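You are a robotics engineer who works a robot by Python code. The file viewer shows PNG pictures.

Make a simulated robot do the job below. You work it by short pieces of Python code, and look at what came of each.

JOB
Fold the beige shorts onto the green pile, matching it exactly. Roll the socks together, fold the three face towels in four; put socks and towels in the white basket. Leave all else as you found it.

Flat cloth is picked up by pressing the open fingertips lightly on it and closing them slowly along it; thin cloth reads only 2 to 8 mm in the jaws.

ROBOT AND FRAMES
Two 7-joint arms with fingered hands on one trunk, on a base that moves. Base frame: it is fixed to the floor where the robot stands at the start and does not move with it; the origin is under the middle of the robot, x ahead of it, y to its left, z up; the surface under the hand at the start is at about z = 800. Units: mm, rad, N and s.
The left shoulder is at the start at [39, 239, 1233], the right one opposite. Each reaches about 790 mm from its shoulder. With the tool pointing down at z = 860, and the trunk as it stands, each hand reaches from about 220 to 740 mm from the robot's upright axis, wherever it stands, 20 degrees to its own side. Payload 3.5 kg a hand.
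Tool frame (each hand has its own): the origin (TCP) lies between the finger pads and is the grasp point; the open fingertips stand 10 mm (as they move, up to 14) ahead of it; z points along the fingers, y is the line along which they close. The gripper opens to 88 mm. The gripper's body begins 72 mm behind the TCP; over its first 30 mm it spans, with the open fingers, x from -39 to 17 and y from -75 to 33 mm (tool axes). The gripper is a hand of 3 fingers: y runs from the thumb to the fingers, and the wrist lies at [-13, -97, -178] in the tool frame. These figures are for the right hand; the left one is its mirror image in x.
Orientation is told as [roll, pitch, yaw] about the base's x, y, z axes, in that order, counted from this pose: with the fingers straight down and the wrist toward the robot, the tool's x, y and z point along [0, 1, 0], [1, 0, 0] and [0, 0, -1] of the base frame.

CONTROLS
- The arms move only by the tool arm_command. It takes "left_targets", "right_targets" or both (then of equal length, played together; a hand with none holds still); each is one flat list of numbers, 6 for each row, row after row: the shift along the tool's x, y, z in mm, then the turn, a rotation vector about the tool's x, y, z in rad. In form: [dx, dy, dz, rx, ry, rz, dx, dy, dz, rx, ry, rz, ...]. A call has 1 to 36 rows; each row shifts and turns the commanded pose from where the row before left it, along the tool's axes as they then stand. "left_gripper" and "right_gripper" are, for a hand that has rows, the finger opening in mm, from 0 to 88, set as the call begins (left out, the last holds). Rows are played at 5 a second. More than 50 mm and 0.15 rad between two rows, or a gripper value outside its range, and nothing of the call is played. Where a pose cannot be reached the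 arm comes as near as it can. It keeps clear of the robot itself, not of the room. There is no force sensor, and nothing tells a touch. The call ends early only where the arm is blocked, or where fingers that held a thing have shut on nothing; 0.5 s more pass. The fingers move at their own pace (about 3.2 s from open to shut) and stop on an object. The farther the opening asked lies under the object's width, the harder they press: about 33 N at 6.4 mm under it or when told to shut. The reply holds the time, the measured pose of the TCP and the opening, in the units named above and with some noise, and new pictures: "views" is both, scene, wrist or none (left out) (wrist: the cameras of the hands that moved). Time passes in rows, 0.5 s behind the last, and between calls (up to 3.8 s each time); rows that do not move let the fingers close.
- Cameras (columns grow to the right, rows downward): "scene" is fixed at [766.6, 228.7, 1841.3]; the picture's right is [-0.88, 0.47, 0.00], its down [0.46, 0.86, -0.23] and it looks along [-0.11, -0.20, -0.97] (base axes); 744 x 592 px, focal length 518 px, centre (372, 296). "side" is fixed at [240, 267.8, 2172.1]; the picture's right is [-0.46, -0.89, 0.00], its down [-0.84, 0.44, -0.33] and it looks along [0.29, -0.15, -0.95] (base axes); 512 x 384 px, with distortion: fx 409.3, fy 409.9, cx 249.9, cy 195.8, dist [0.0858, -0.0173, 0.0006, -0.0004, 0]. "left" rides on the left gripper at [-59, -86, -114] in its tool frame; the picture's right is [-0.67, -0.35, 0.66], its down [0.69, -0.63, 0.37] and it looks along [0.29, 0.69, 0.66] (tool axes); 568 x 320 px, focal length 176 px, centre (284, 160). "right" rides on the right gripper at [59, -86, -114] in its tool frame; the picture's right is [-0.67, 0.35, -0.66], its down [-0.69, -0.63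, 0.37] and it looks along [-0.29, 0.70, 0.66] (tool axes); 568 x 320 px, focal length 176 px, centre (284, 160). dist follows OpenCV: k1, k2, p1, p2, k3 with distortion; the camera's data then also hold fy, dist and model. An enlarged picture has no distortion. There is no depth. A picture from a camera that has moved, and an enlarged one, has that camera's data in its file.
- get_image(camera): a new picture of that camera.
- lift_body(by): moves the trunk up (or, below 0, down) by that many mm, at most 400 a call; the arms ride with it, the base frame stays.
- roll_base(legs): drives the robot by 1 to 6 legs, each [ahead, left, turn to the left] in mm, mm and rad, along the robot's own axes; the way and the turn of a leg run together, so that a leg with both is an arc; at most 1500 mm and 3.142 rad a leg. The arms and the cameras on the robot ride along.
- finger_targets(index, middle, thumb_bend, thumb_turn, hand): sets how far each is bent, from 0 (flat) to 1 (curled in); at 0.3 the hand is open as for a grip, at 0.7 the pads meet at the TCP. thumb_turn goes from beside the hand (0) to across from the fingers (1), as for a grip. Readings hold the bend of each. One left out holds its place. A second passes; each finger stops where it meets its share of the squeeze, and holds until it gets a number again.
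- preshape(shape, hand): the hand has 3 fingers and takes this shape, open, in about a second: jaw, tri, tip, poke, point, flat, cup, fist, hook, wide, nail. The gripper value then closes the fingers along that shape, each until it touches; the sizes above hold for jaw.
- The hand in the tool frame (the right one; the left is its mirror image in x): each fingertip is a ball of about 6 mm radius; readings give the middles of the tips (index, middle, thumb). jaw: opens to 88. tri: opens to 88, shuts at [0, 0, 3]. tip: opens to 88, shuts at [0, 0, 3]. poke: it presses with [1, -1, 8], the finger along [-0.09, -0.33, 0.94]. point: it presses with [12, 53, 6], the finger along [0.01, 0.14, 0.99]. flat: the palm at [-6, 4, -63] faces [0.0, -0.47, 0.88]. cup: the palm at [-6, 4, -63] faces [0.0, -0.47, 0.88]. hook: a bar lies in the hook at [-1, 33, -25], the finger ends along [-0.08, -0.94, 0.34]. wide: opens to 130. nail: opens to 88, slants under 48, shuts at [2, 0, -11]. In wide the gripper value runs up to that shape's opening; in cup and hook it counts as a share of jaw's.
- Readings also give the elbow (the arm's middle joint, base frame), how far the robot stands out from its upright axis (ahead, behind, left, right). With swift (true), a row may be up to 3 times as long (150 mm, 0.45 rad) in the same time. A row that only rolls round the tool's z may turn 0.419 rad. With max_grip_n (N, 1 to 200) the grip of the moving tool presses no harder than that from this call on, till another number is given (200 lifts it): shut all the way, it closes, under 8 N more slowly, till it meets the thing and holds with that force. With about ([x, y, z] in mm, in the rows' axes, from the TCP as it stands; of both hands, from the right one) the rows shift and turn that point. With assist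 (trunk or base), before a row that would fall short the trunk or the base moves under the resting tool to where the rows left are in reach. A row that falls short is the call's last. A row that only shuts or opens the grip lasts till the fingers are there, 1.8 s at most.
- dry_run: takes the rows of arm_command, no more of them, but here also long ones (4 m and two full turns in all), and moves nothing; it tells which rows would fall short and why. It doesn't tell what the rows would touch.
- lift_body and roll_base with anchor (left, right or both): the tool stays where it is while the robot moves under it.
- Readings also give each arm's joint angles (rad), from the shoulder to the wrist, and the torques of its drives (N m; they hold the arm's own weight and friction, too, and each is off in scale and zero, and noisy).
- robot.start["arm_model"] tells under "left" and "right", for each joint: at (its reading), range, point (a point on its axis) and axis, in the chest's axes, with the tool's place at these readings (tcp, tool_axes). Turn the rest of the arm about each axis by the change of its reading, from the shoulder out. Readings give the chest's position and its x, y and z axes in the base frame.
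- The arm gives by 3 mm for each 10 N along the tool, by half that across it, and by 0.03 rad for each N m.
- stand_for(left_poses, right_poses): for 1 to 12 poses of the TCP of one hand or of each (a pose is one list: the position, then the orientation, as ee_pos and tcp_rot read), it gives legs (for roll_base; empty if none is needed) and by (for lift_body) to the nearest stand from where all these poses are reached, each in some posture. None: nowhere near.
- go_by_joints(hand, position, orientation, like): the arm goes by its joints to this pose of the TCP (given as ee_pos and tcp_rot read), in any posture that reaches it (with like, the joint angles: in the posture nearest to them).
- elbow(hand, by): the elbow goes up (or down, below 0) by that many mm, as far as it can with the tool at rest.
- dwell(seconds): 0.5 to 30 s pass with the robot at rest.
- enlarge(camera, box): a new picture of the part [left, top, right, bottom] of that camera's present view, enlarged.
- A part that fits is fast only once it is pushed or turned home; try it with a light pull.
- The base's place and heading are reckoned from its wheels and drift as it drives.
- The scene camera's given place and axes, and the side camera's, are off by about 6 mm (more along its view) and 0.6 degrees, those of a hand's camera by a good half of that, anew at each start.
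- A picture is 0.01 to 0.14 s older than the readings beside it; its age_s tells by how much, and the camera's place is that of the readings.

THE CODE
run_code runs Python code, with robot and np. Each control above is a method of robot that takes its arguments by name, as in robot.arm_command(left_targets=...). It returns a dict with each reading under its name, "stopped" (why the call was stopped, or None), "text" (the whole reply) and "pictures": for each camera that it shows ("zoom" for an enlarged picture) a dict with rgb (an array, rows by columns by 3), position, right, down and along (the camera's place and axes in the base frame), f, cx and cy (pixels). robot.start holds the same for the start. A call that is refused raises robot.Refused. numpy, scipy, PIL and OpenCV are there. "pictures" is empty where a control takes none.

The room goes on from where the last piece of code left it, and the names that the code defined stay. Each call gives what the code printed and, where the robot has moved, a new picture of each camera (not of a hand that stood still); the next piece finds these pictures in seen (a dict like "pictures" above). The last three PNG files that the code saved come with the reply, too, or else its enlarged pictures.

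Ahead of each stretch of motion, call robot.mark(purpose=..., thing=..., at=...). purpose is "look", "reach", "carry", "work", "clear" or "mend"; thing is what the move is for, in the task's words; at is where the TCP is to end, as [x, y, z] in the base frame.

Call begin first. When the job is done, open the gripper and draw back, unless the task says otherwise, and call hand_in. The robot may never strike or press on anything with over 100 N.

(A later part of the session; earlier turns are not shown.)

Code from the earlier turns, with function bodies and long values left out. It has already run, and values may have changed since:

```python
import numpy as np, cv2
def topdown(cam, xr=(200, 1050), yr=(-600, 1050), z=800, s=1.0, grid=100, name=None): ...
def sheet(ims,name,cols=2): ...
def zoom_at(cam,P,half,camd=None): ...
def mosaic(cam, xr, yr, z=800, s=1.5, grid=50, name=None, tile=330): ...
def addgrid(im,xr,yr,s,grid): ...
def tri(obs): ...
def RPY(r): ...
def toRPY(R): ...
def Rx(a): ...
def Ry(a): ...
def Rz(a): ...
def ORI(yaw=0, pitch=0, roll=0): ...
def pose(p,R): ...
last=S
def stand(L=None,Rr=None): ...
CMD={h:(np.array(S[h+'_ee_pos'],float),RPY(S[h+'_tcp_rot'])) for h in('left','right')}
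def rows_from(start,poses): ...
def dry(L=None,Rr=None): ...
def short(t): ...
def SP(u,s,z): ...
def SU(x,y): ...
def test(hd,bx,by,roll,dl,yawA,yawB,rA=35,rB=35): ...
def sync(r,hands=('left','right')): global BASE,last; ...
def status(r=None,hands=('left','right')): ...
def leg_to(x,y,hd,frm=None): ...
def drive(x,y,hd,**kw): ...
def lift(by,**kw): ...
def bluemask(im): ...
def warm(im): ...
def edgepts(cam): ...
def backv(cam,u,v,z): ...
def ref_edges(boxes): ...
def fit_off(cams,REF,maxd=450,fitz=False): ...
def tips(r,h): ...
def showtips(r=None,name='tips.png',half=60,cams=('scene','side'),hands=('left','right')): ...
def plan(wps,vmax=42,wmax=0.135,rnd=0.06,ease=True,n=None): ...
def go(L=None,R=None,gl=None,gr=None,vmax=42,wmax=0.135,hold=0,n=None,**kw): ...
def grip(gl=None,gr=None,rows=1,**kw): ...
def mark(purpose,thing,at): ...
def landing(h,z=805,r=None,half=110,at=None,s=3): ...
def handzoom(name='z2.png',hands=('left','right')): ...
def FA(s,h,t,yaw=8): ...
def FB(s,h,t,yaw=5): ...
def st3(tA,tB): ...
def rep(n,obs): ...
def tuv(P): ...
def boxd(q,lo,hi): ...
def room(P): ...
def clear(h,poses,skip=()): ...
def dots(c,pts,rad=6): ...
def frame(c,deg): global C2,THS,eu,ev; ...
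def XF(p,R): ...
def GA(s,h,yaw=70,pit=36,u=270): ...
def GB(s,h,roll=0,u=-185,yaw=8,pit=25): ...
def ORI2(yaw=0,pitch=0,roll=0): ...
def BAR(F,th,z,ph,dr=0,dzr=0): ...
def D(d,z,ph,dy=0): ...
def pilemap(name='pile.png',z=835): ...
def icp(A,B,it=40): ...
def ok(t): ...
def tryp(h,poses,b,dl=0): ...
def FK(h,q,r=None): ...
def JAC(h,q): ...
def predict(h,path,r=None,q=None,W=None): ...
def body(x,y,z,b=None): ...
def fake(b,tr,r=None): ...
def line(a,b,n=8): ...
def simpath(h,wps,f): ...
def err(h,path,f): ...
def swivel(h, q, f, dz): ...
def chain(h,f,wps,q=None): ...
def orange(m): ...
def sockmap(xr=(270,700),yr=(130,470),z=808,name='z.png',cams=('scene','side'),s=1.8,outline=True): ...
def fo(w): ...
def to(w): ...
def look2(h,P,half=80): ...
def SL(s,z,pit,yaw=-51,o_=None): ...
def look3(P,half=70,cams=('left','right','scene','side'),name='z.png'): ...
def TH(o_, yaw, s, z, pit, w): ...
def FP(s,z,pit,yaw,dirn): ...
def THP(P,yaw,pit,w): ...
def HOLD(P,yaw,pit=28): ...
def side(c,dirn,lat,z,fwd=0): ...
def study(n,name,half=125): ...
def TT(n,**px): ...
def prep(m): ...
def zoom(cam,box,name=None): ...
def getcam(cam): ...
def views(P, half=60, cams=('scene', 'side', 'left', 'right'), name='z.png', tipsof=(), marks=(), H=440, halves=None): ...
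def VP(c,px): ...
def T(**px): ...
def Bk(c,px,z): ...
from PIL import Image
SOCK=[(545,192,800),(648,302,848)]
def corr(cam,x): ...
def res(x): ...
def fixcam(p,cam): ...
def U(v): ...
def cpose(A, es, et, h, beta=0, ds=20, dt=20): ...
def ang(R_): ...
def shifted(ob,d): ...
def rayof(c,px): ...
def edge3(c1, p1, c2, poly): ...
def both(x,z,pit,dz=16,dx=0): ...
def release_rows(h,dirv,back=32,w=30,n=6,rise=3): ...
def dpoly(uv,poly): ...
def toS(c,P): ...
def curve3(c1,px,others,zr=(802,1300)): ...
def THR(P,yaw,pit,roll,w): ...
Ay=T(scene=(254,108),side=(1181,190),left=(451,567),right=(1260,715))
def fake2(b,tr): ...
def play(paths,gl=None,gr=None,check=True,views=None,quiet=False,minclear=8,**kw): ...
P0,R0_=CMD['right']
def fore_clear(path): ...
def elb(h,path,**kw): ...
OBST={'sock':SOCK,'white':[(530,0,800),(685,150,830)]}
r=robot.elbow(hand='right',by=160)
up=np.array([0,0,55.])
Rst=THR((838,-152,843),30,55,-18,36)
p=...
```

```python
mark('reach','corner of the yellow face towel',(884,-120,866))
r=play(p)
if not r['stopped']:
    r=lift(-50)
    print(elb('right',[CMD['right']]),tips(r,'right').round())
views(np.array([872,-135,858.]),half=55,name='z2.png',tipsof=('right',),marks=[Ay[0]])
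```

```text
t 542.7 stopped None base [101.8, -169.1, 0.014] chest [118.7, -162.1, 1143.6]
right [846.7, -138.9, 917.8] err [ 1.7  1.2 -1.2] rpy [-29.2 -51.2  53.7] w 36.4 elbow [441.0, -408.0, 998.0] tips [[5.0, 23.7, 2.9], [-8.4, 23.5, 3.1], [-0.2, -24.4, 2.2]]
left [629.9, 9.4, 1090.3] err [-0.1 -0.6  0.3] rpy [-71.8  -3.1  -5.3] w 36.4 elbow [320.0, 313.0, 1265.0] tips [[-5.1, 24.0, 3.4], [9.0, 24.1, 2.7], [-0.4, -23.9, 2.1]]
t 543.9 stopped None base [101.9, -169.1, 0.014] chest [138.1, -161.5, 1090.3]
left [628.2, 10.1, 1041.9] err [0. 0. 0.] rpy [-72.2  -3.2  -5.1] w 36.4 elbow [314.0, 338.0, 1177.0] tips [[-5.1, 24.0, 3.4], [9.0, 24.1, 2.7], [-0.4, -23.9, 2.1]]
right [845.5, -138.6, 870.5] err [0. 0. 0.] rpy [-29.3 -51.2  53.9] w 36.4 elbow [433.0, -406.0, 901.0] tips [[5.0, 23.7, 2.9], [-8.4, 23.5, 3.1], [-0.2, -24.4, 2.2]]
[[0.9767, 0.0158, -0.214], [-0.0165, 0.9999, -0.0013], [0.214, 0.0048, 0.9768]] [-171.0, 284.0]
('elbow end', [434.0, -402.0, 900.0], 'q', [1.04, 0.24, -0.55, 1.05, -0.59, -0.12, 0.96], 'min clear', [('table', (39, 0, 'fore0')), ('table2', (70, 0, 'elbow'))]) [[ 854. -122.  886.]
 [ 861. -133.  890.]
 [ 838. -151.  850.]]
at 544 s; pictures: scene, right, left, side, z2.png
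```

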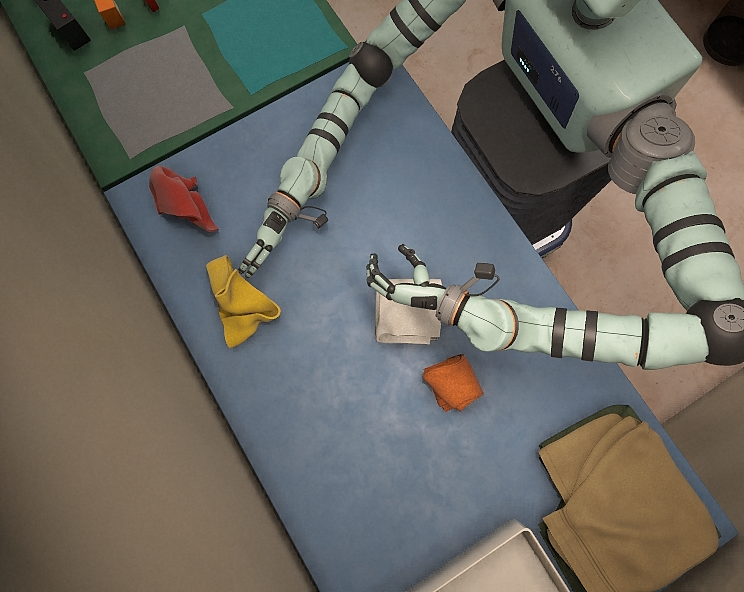

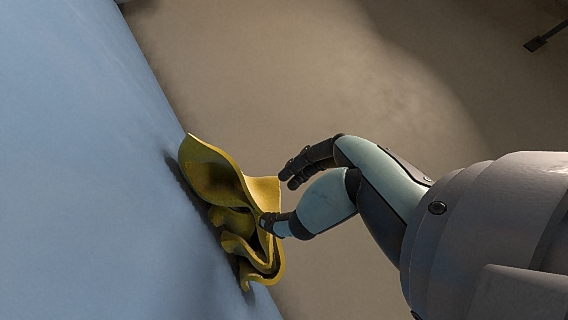

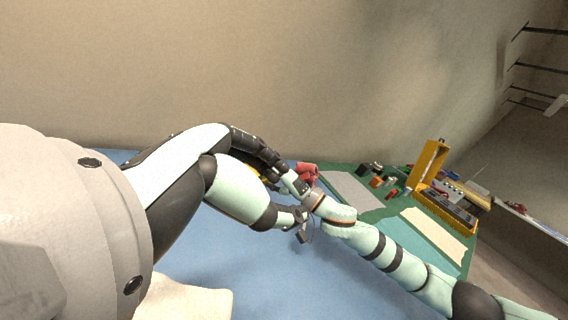

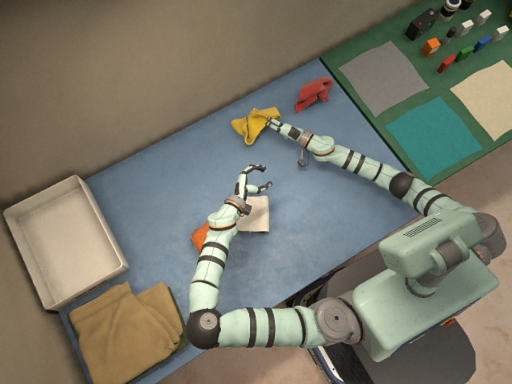

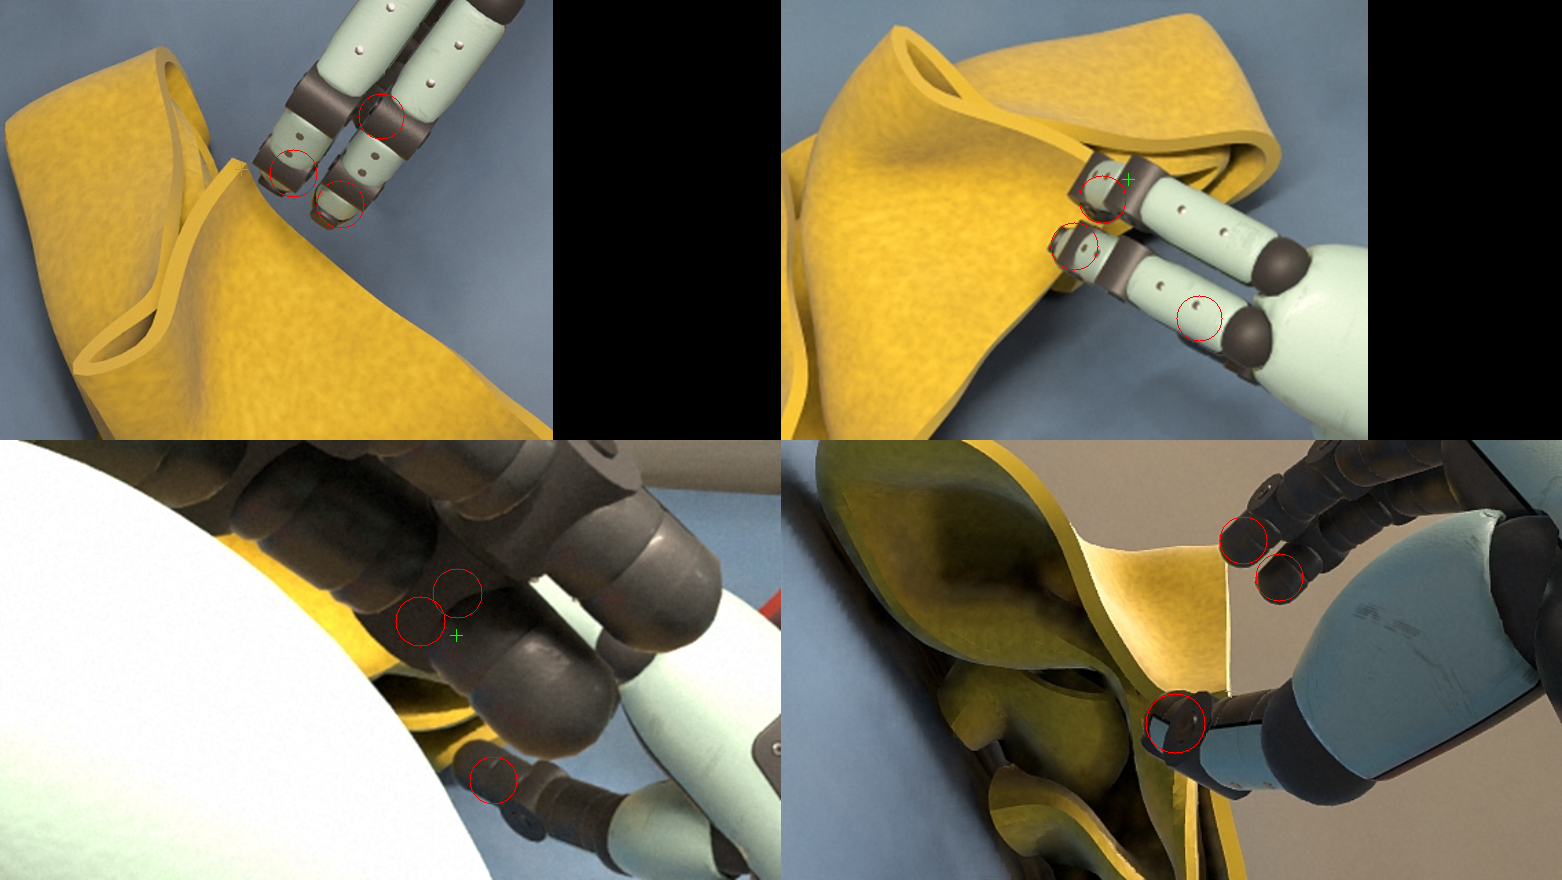

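```python
sec={'right':[(960,660),(1020,668),(1090,668),(1120,690),(1130,740),(1140,800),(1160,850),(1175,880)]}
for px in ((1092,252),(1110,237),(1130,222),(1160,208),(1185,195),(1215,172)): print('second',px,curve3('side',px,sec,zr=(805,870)))
e1r={'right':[(1010,450),(1050,500),(1075,560),(1095,620),(1130,675),(1170,700),(1228,694)],'side':[(1133,190),(1100,232),(1050,290),(990,355),(935,438)]}
for px in ((246,165),(255,190),(275,215),(310,247),(350,280),(400,315)): print('e1',px,curve3('scene',px,e1r,zr=(830,880)))
print('A',T(scene=(240,162),side=(1133,186),right=(1229,694)))
e2r={'right':[(1229,694),(1228,620),(1225,546)],'side':[(1133,186),(1080,150),(1020,122),(970,103),(930,65)]}
for px in ((222,180),(200,210),(182,245),(170,290)): print('e2',px,curve3('scene',px,e2r,zr=(850,910)))
z=zoom('right',[200,170,310,280]); Image.fromarray(np.clip((z['rgb']/255.)**0.6*255,0,255).astype(np.uint8)).resize((z['rgb'].shape[1]*2,z['rgb'].shape[0]*2)).save('z.png')
```

```text
second (1092, 252) (array([ 861.9, -131.8,  862.4]), array([84.]))
second (1110, 237) (array([ 862.6, -137.3,  864.4]), array([90.]))
second (1130, 222) (array([ 863.1, -143.1,  866.4]), array([103.]))
second (1160, 208) (array([ 862.1, -151.1,  868.4]), array([124.]))
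second (1185, 195) ()
second (1215, 172) ()
e1 (246, 165) (array([ 872.4, -149.5,  865.6]), array([3., 6.]))
e1 (255, 190) (array([ 873.9, -145.5,  857.8]), array([3., 6.]))
e1 (275, 215) (array([ 872.9, -139.6,  851.3]), array([0., 6.]))
e1 (310, 247) (array([ 869.1, -129.3,  847.2]), array([0., 4.]))
e1 (350, 280) (array([ 863.9, -117. ,  846.7]), array([0., 4.]))
e1 (400, 315) (array([ 856.4, -101.9,  849.4]), array([0., 4.]))
A (array([ 872.7, -149.5,  865.7]), [1.4, 0.8, 0.7])
e2 (222, 180) (array([ 879.2, -148.6,  866. ]), array([ 2., 10.]))
e2 (200, 210) (array([ 886.9, -143. ,  869.1]), array([3., 9.]))
e2 (182, 245) (array([ 893.9, -135. ,  874.5]), array([2., 9.]))
e2 (170, 290) (array([ 900.3, -123.4,  881.8]), array([2., 4.]))
at 544 s; pictures: z.png
```

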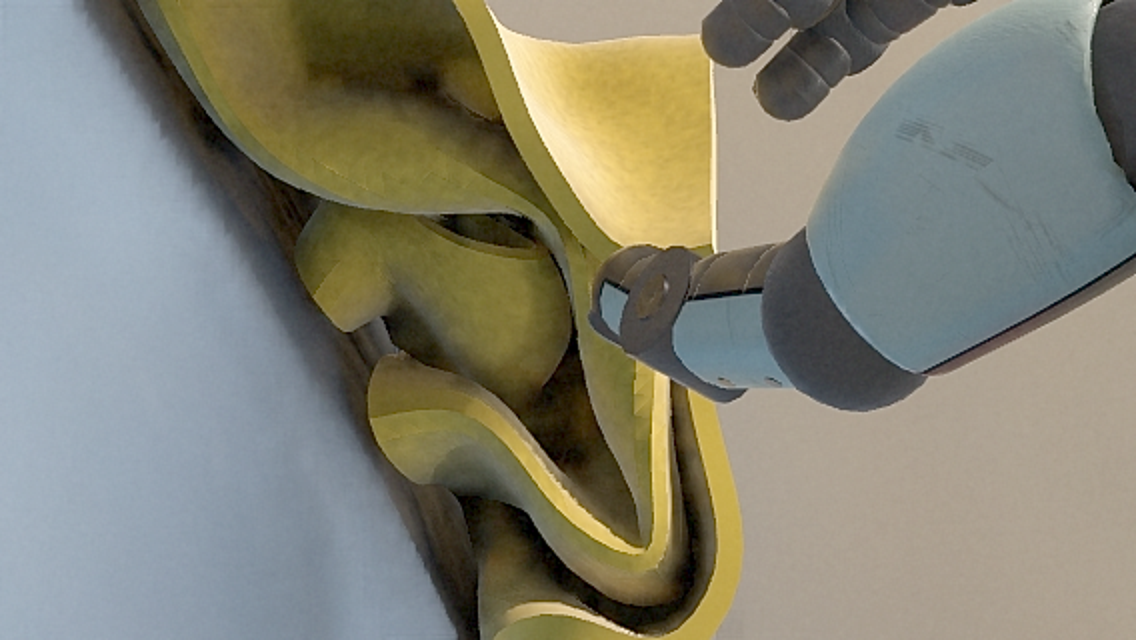

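```python
cR=np.array([-1,-0.5,0.5])
W=[THR(np.array(t)+cR,26,56,-8,36) for t in ((850,-129,840),(866,-122,839),(876,-119,846),(882,-119,864))]
p=plan({'right':W},vmax=[14,9,8,9])
print(len(p['right']),elb('right',p['right']),clear('right',p['right']))
r=play(p)
print(tips(r,'right').round())
views(np.array([880,-125,868.]),half=55,name='z2.png',tipsof=('right',))
```

```text
9 ('elbow end', [447.0, -312.0, 940.0], 'q', [1.23, -0.06, 0.02, 0.61, -0.88, 0.12, 0.76], 'min clear', [('table', (28, 3, 'w')), ('table2', (75, 0, 'elbow'))]) (24, 3, 'cam', 'table')
t 546.7 stopped None base [101.9, -169.1, 0.014] chest [138.9, -161.4, 1090.2]
right [890.0, -113.0, 885.9] err [-0.1 -1.4 -0.7] rpy [-14.7 -55.1  37.9] w 36.4 elbow [444.0, -320.0, 934.0] tips [[5.0, 23.7, 2.9], [-8.4, 23.5, 3.1], [-0.2, -24.4, 2.2]]
[[ 901.  -99.  903.]
 [ 907. -111.  905.]
 [ 881. -121.  865.]]
at 547 s; pictures: scene, right, side, z2.png
```

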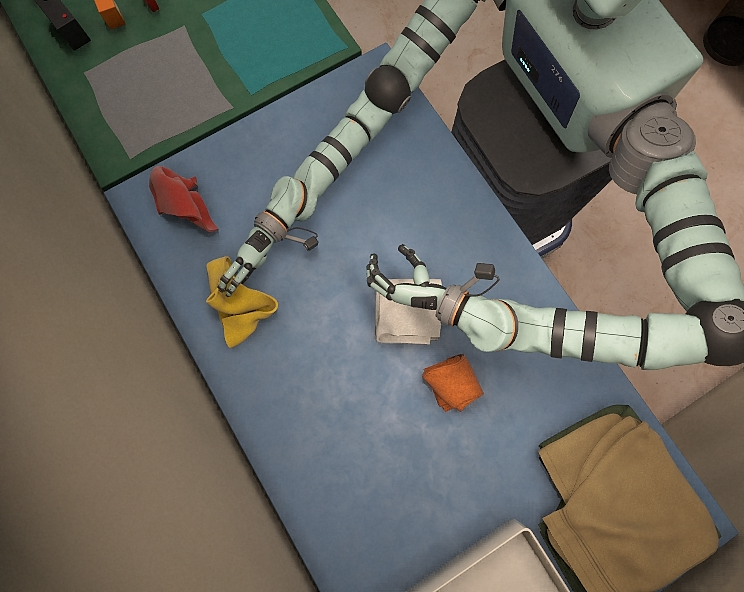

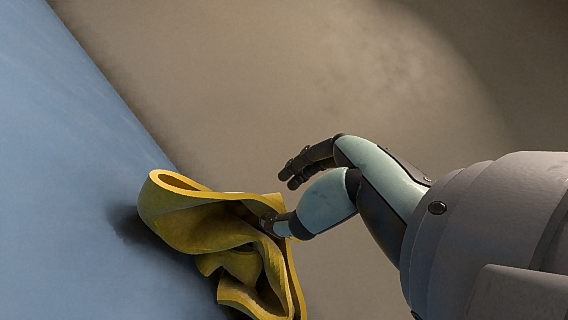

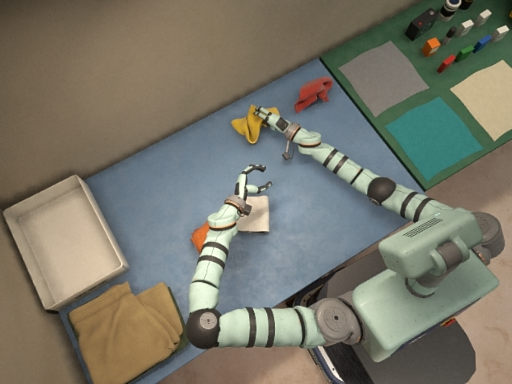

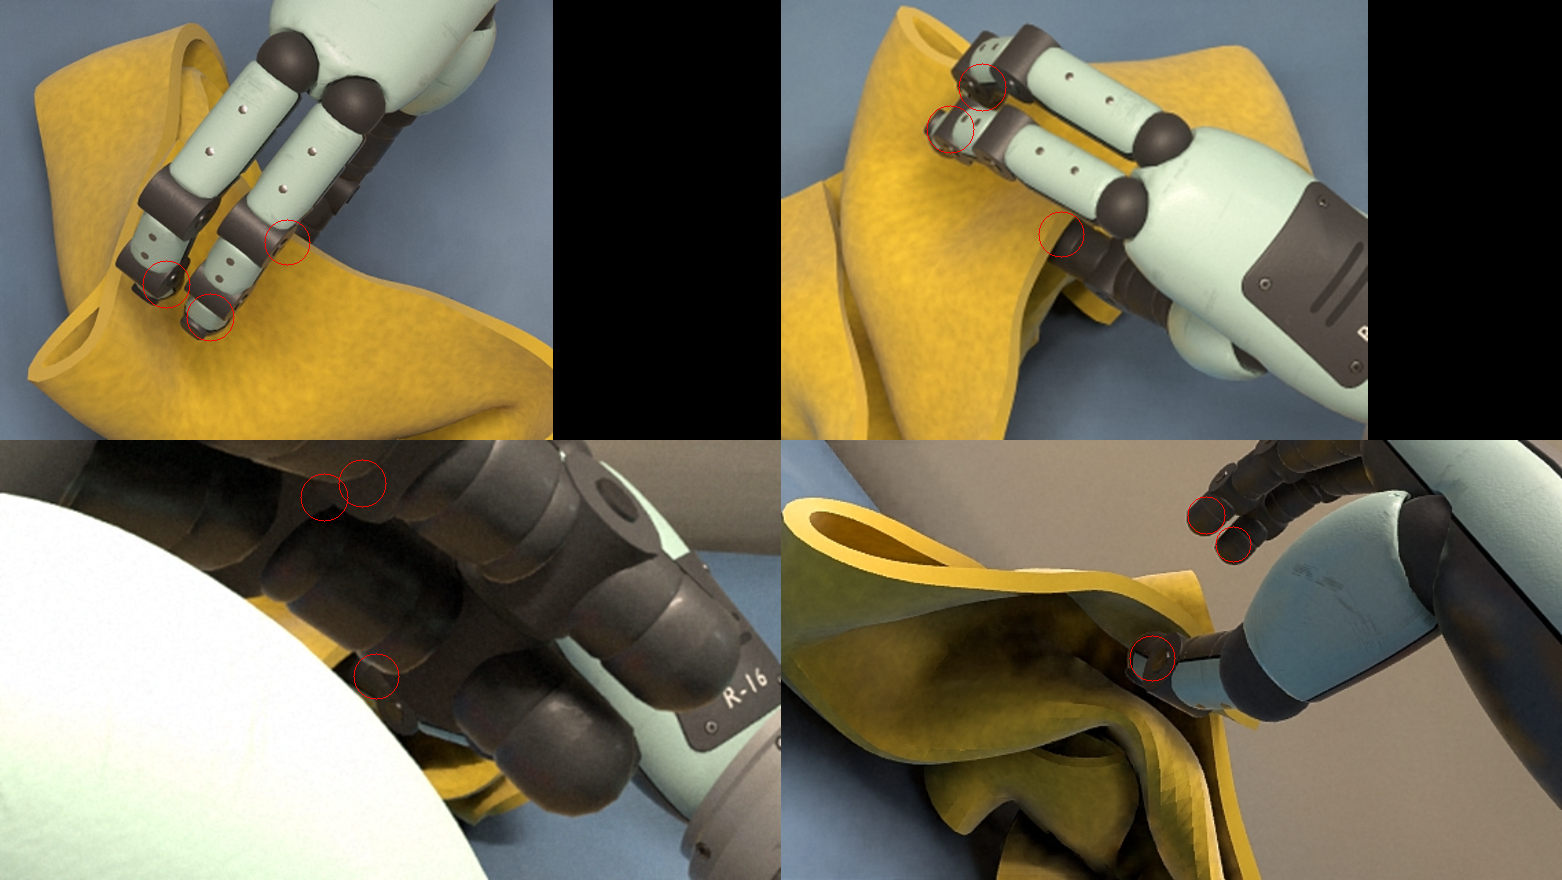

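```python
rows=[THR(np.array(t)+cR,26,56,-8,w) for t,w in [((887,-120,862),35),((892,-120,861),30),((895,-120,862),24),((895,-120,863),17),((895,-120,864),11),((895,-120,865),6),((895,-120,866),4),((895,-120,866),4)]]
r=play({'right':rows},gr=0,max_grip_n=15)
print(tips(r,'right').round())
views(np.array([890,-125,872.]),half=55,name='z2.png',tipsof=('right',),cams=('scene','side','right'))
```

```text
t 549.2 stopped None base [101.9, -169.1, 0.014] chest [138.9, -161.3, 1090.2]
right [895.4, -119.0, 874.6] err [-0.5 -0.8 -0.8] rpy [-14.7 -55.1  38. ] w 0.0 elbow [449.0, -316.0, 942.0] tips [[4.7, 2.8, 2.7], [-10.2, 1.0, 3.5], [-0.2, -11.9, 2.7]]
[[ 897. -113.  875.]
 [ 903. -127.  875.]
 [ 892. -123.  863.]]
at 549 s; pictures: scene, right, side, z2.png
```

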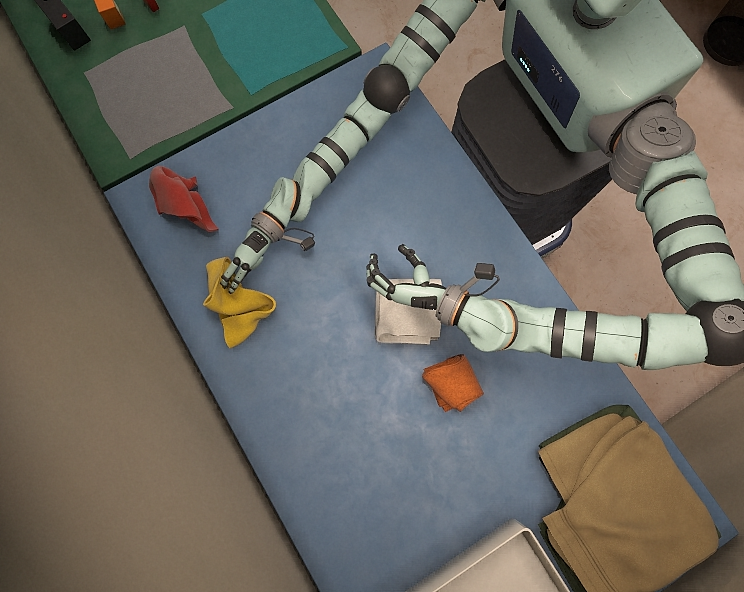

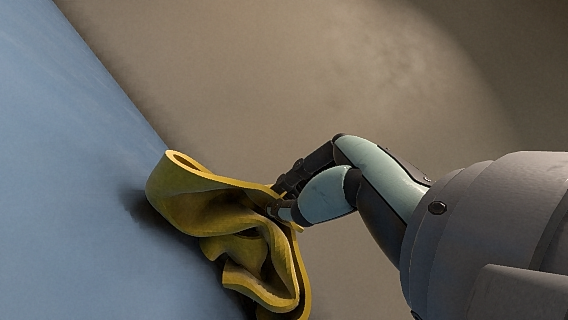

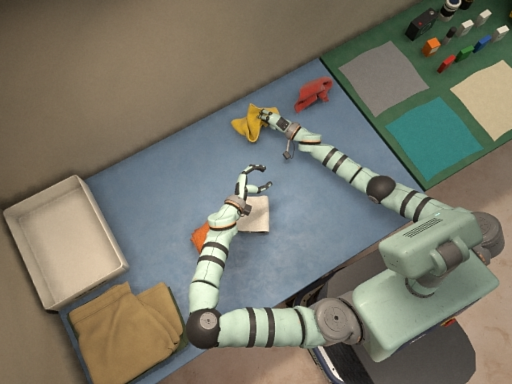

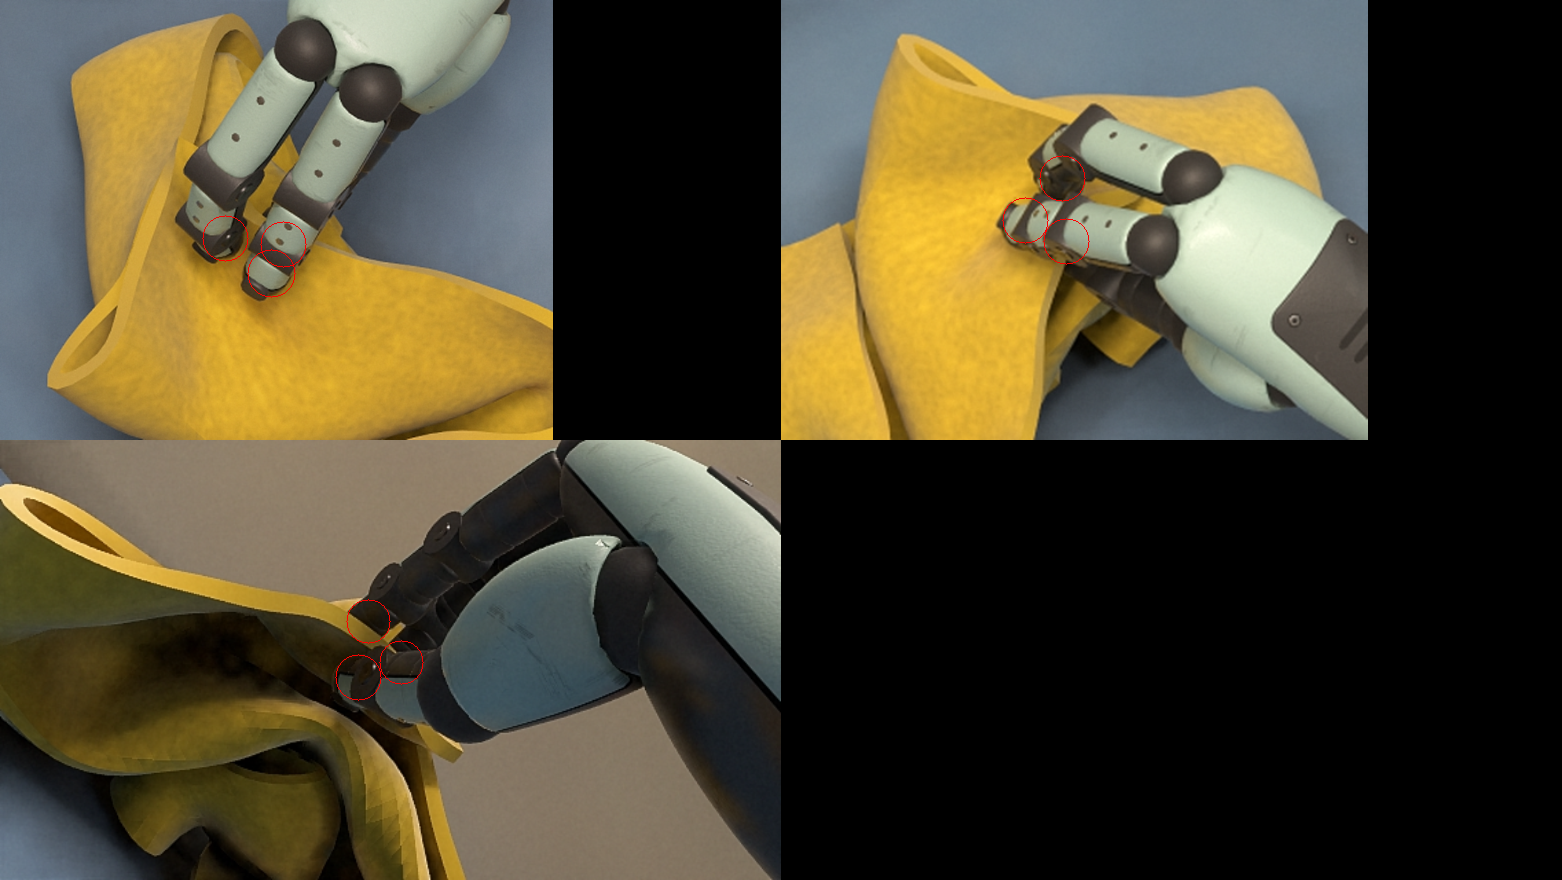

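```python
Rw=[((870,-135,990),ORI(22,46,0)),((760,-190,1150),ORI(15,32,8)),((600,-230,1230),ORI(10,28,10))]
p=plan({'right':Rw},vmax=[36,40,30])
print(len(p['right']),elb('right',p['right']))
print([o[1][3].round().tolist() for o in predict('right',p['right'])][::2])
```

```text
17 ('elbow end', [486.0, -493.0, 1139.0], 'q', [1.7, 0.78, -0.38, 2.07, 1.82, -2.46, 2.08], 'min clear', [('table', (50, 0, 'w')), ('table2', (120, 2, 'elbow'))])
[[452.0, -319.0, 942.0], [471.0, -386.0, 958.0], [484.0, -417.0, 987.0], [488.0, -438.0, 1006.0], [495.0, -444.0, 1036.0], [497.0, -451.0, 1055.0], [497.0, -459.0, 1073.0], [494.0, -478.0, 1112.0], [486.0, -493.0, 1139.0]]
at 549 s; pictures: none, as the robot has not moved
```

```python
p['right']+=[p['right'][-1]]*3
mark('carry','yellow face towel',(600,-230,1230))
r=play(p)
```

```text
t 554.0 stopped None base [101.8, -169.1, 0.014] chest [138.7, -161.9, 1089.7]
right [598.5, -229.6, 1229.1] err [-1.5  0.4 -0.9] rpy [ 11.4 -27.4   4.4] w 0.0 elbow [481.0, -500.0, 1148.0] tips [[5.8, 3.1, 3.4], [-11.0, -1.4, 2.9], [1.3, -8.0, 3.4]]
at 554 s; pictures: scene, right, side
```

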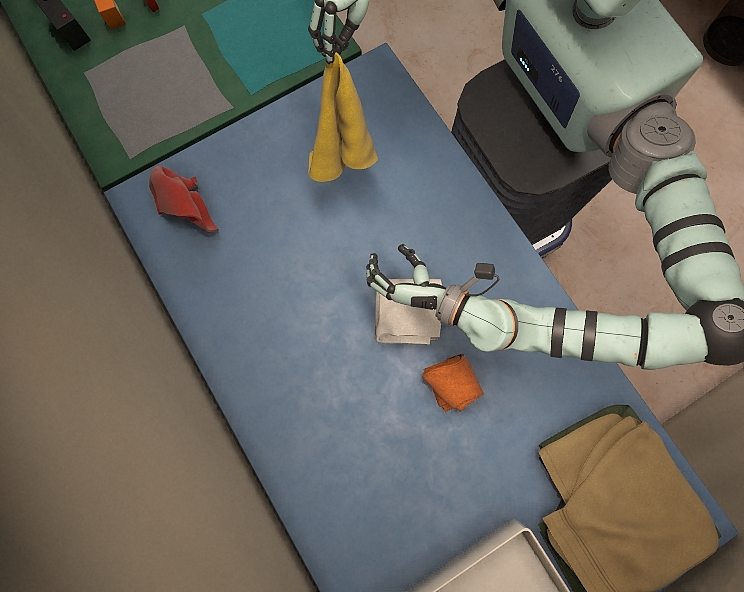

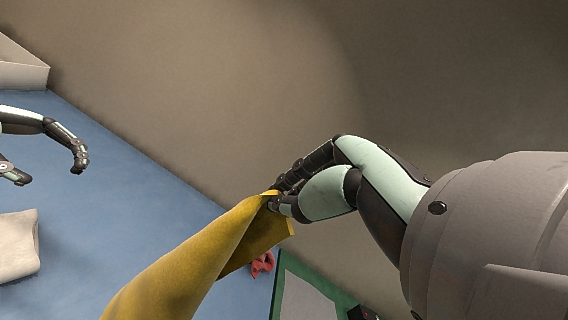

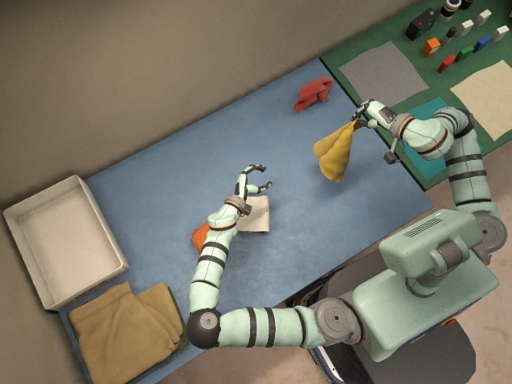

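```python
views(np.array([605,-210,1060.]),half=170,name='z2.png')
```

```text
at 556 s; pictures: z2.png
```

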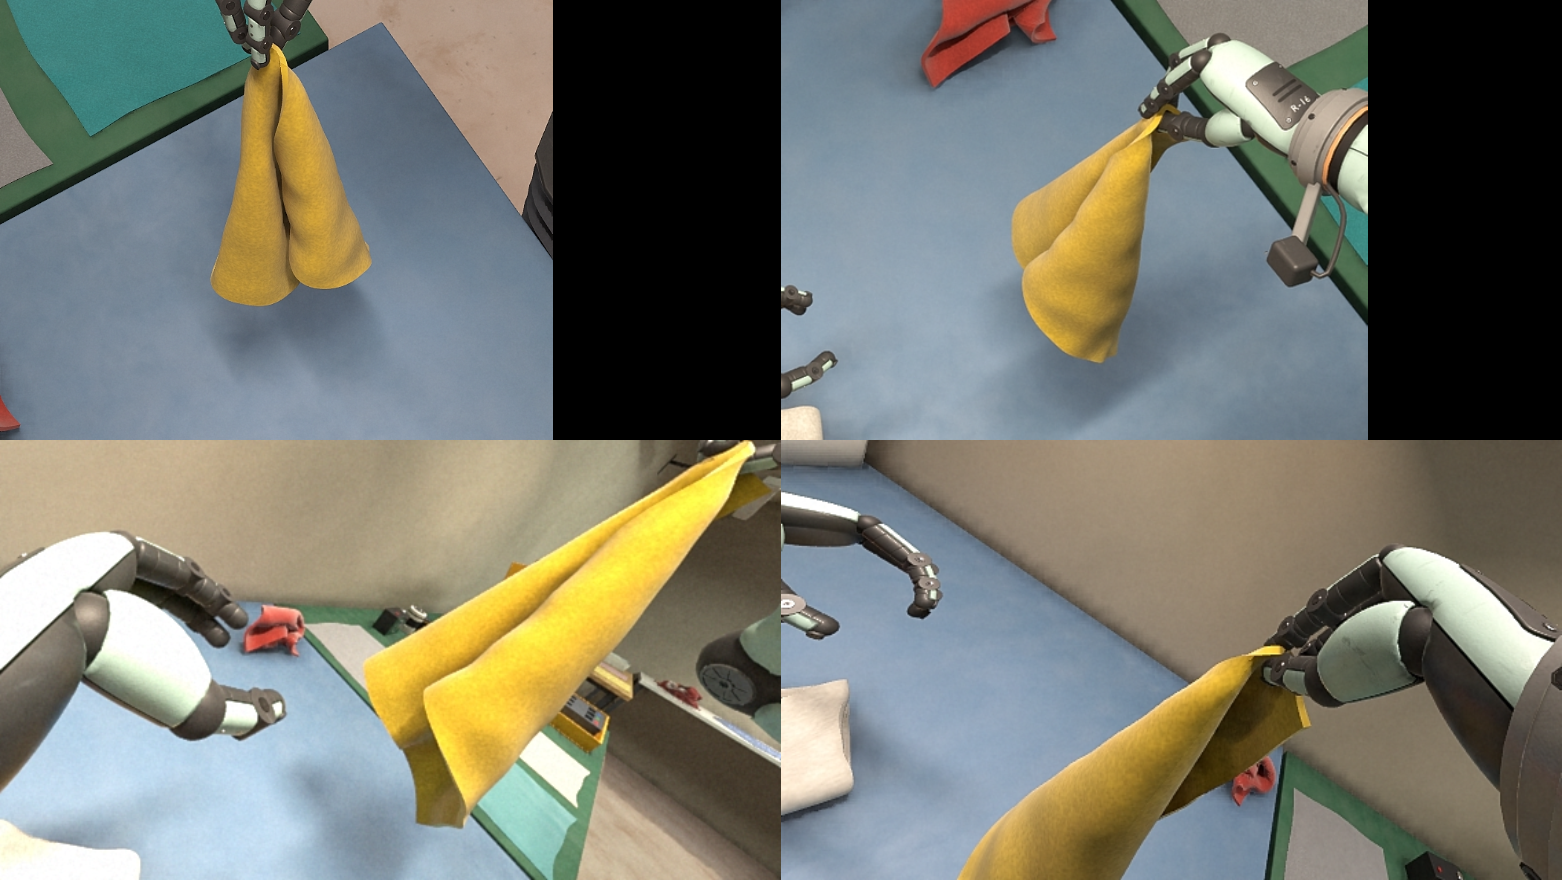

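```python
print(T(left=(425,690),side=(1025,290)),T(left=(365,663),side=(1013,240)),T(left=(465,815),side=(1103,360),scene=(371,262)))
views(np.array([600,-185,1000.]),half=85,name='z2.png')
```

```text
(array([ 599.9, -157.8, 1022.2]), [12.9, 12.9]) (array([ 652.6, -178.9,  994.7]), [15.7, 15.7]) (array([ 532.2, -202.7,  953.2]), [12.2, 9.8, 8.1])
at 560 s; pictures: z2.png
```

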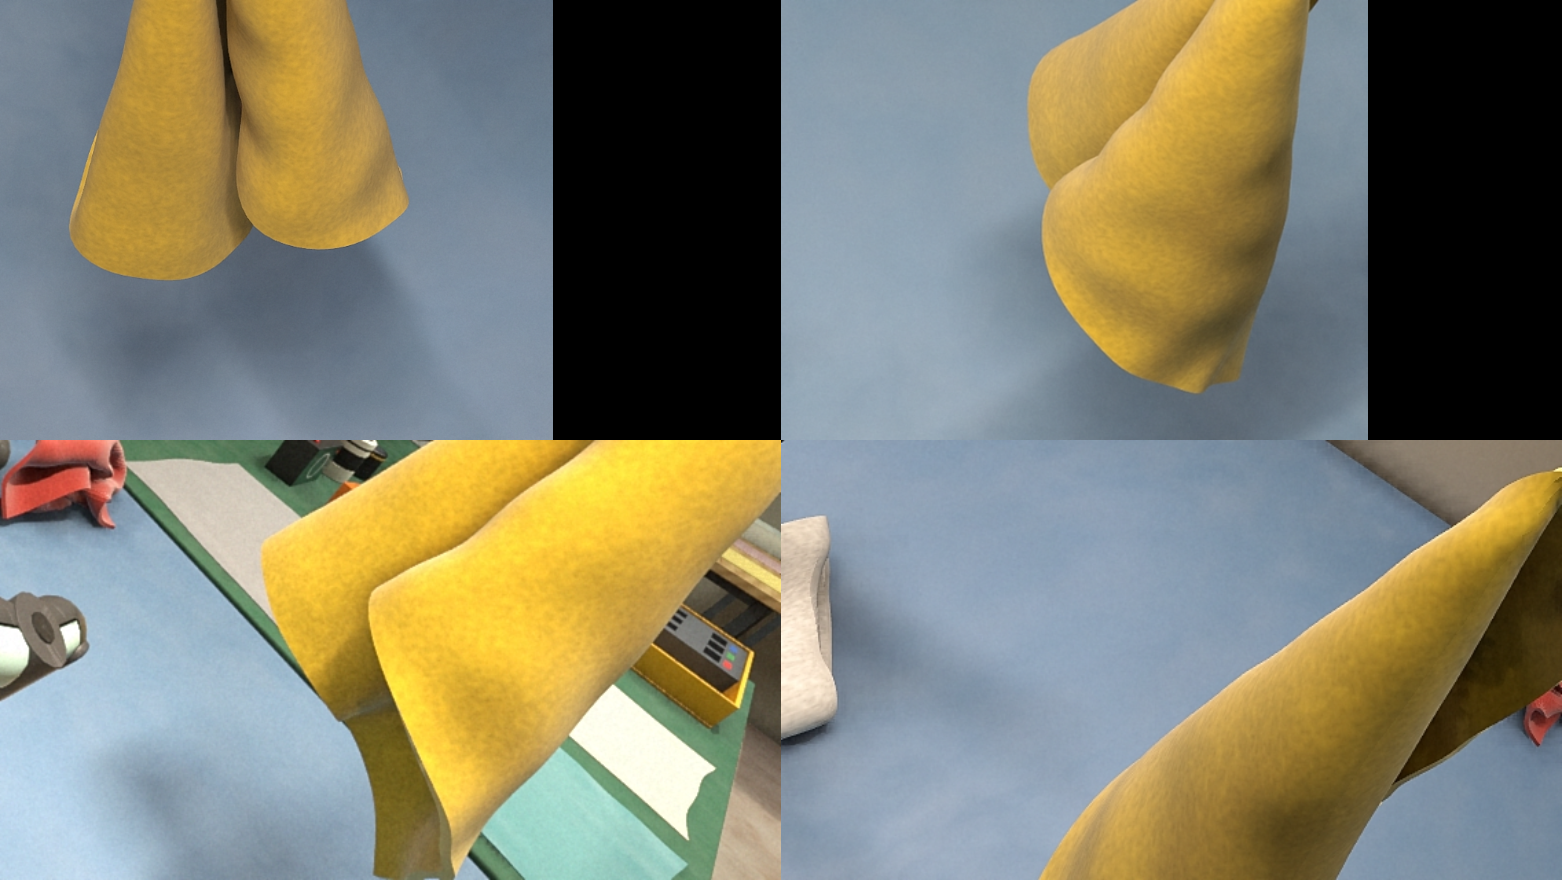

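```python
for Pq,o in (((610,-230,1185),(10,5,-30)),((630,-230,1185),(15,0,-35)),((630,-230,1185),(30,10,-35)),((640,-230,1180),(30,-15,-20))):
    p=plan({'right':[(Pq,ORI(*o))]})
    print(o,len(p['right']),elb('right',p['right']),max(np.linalg.norm(FK('right',q,last)[0]-pp[0]) for (q,_),pp in zip(predict('right',p['right']),p['right'])).round(1))
```

```text
(10, 5, -30) 8 ('elbow end', [464.0, -449.0, 1247.0], 'q', [2.15, 0.78, -1.06, 1.73, 2.3, -2.68, 1.99], 'min clear', [('table2', (268, 0, 'elbow')), ('table', (289, 0, 'elbow'))]) 0.2
(15, 0, -35) 9 ('elbow end', [470.0, -434.0, 1241.0], 'q', [2.14, 0.72, -1.07, 1.62, 2.26, -2.7, 1.83], 'min clear', [('table2', (267, 0, 'elbow')), ('table', (288, 0, 'elbow'))]) 0.2
(30, 10, -35) 9 ('elbow end', [494.0, -457.0, 1154.0], 'q', [1.8, 0.69, -0.62, 1.88, 1.92, -2.64, 1.46], 'min clear', [('table2', (264, 0, 'elbow')), ('table', (285, 0, 'elbow'))]) 0.2
(30, -15, -20) 9 ('elbow end', [482.0, -431.0, 1214.0], 'q', [2.03, 0.68, -0.85, 1.38, 2.39, -2.68, 1.57], 'min clear', [('table2', (266, 0, 'elbow')), ('table', (287, 0, 'elbow'))]) 0.2
at 560 s; pictures: none, as the robot has not moved
```

```python
mark('work','yellow face towel',(625,-230,1185))
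r=go(R=[((625,-230,1185),ORI(12,0,-33))],hold=2)
views(np.array([615,-210,1020.]),half=170,name='z2.png')
```

```text
t 562.1 stopped None base [101.8, -169.1, 0.014] chest [138.3, -161.6, 1091.2]
right [624.3, -229.4, 1183.9] err [-0.7  0.6 -1.1] rpy [-33.1   0.3  11.8] w 0.0 elbow [447.0, -439.0, 1277.0] tips [[5.8, 3.1, 3.4], [-11.0, -1.4, 2.9], [0.8, -6.8, 2.6]]
at 563 s; pictures: scene, right, side, z2.png
```

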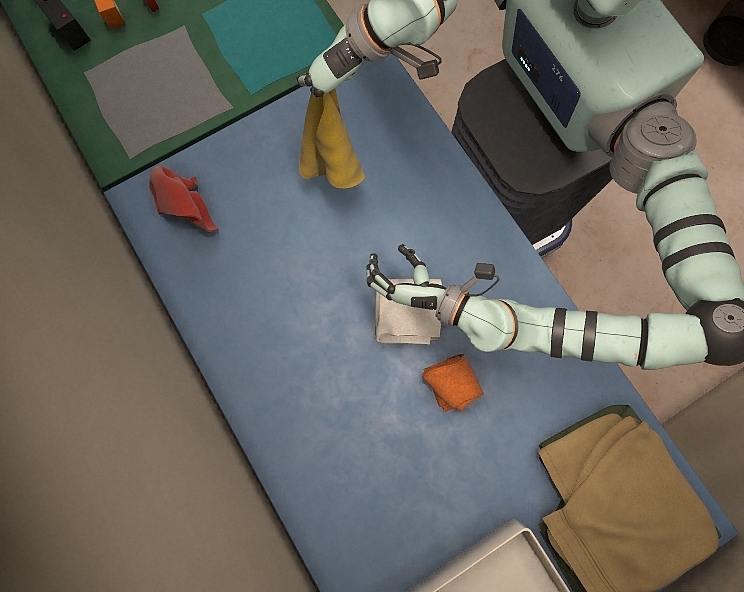

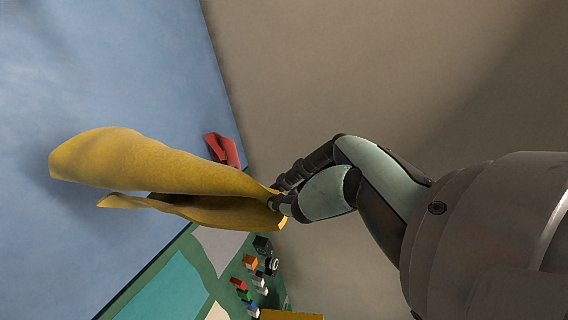

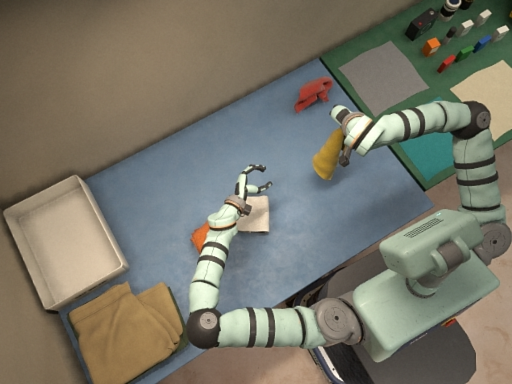

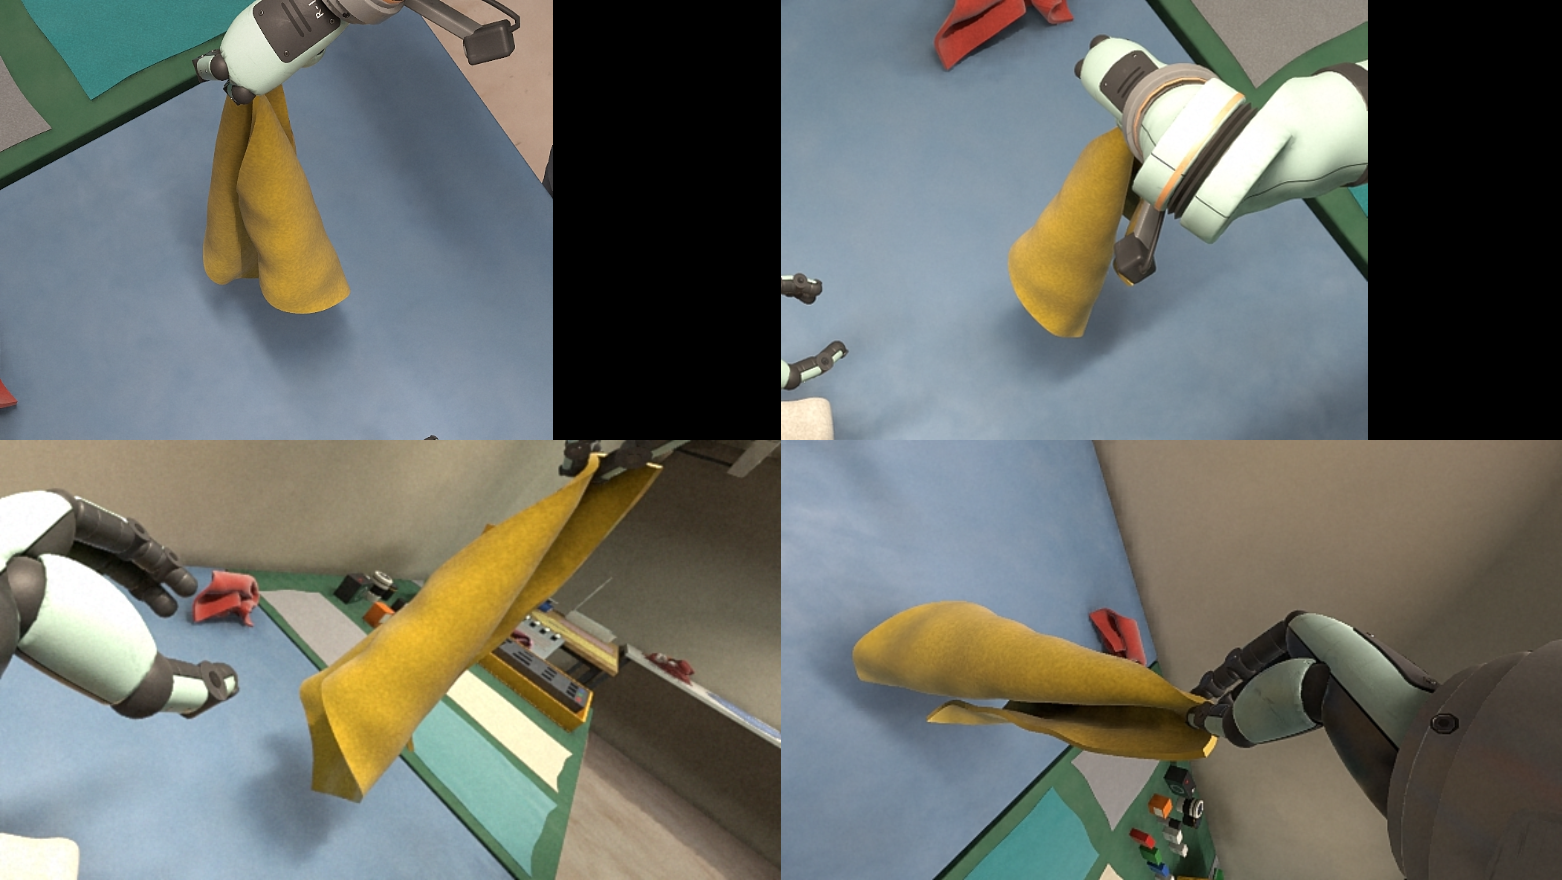

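```python
views(np.array([615,-210,1020.]),half=170,name='z2.png')
print('D',T(right=(927,720),left=(412,748)),T(right=(927,720),side=(1130,285)))
def err(h,path,**kw): return max(np.linalg.norm(FK(h,q,kw.get('r',last))[0]-pp[0]) for (q,_),pp in zip(predict(h,path,**kw),path)).round(1)
for Pq,o in (((600,-230,1200),(-45,0,-30)),((600,-230,1200),(-60,0,-25)),((590,-240,1200),(-70,0,-20))):
    p=plan({'right':[(Pq,ORI(*o))]})
    print(o,len(p['right']),elb('right',p['right']),err('right',p['right']))
for o in ((30,0,-85),(15,0,-85),(45,0,-85)):
    p=plan({'left':[((590,-190,980),ORI(*o))]})
    print(o,len(p['left']),elb('left',p['left']),err('left',p['left']))
```

```text
D (array([ 576.9, -251.9,  945.2]), [2.6, 2.6]) (array([ 585.8, -272.8,  886.9]), [1.4, 1.4])
(-45, 0, -30) 10 ('elbow end', [415.0, -359.0, 1324.0], 'q', [2.59, 0.53, -1.82, 1.03, 2.86, -2.82, 2.65], 'min clear', [('table2', (403, 0, 'elbow')), ('wallB', (404, 9, 'w'))]) 60.3
(-60, 0, -25) 12 ('elbow end', [394.0, -342.0, 1341.0], 'q', [2.79, 0.42, -2.35, 0.91, 2.86, -2.33, 2.32], 'min clear', [('wallB', (390, 10, 'w')), ('table2', (403, 0, 'elbow'))]) 101.2
(-70, 0, -20) 13 ('elbow end', [382.0, -362.0, 1354.0], 'q', [2.73, 0.55, -2.05, 1.0, 2.86, -2.83, 2.94], 'min clear', [('table2', (403, 0, 'elbow')), ('wallB', (404, 11, 'w'))]) 131.7
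(30, 0, -85) 7 ('elbow end', [306.0, 118.0, 812.0], 'q', [0.57, 0.24, -0.67, 2.26, -0.01, -1.22, 2.48], 'min clear', [('table', (-46, 6, 'elbow')), ('pile', (95, 2, 'elbow'))]) 0.2
(15, 0, -85) 7 ('elbow end', [326.0, 168.0, 834.0], 'q', [0.62, 0.42, -0.59, 2.23, 0.32, -0.95, 2.28], 'min clear', [('table', (-24, 6, 'elbow')), ('pile', (99, 3, 'elbow'))]) 0.4
(45, 0, -85) 9 ('elbow end', [292.0, 66.0, 803.0], 'q', [0.54, 0.07, -0.76, 2.2, -0.31, -1.45, 2.63], 'min clear', [('table', (-47, 6, 'elbow')), ('pile', (92, 3, 'elbow'))]) 0.1
at 566 s; pictures: z2.png
```

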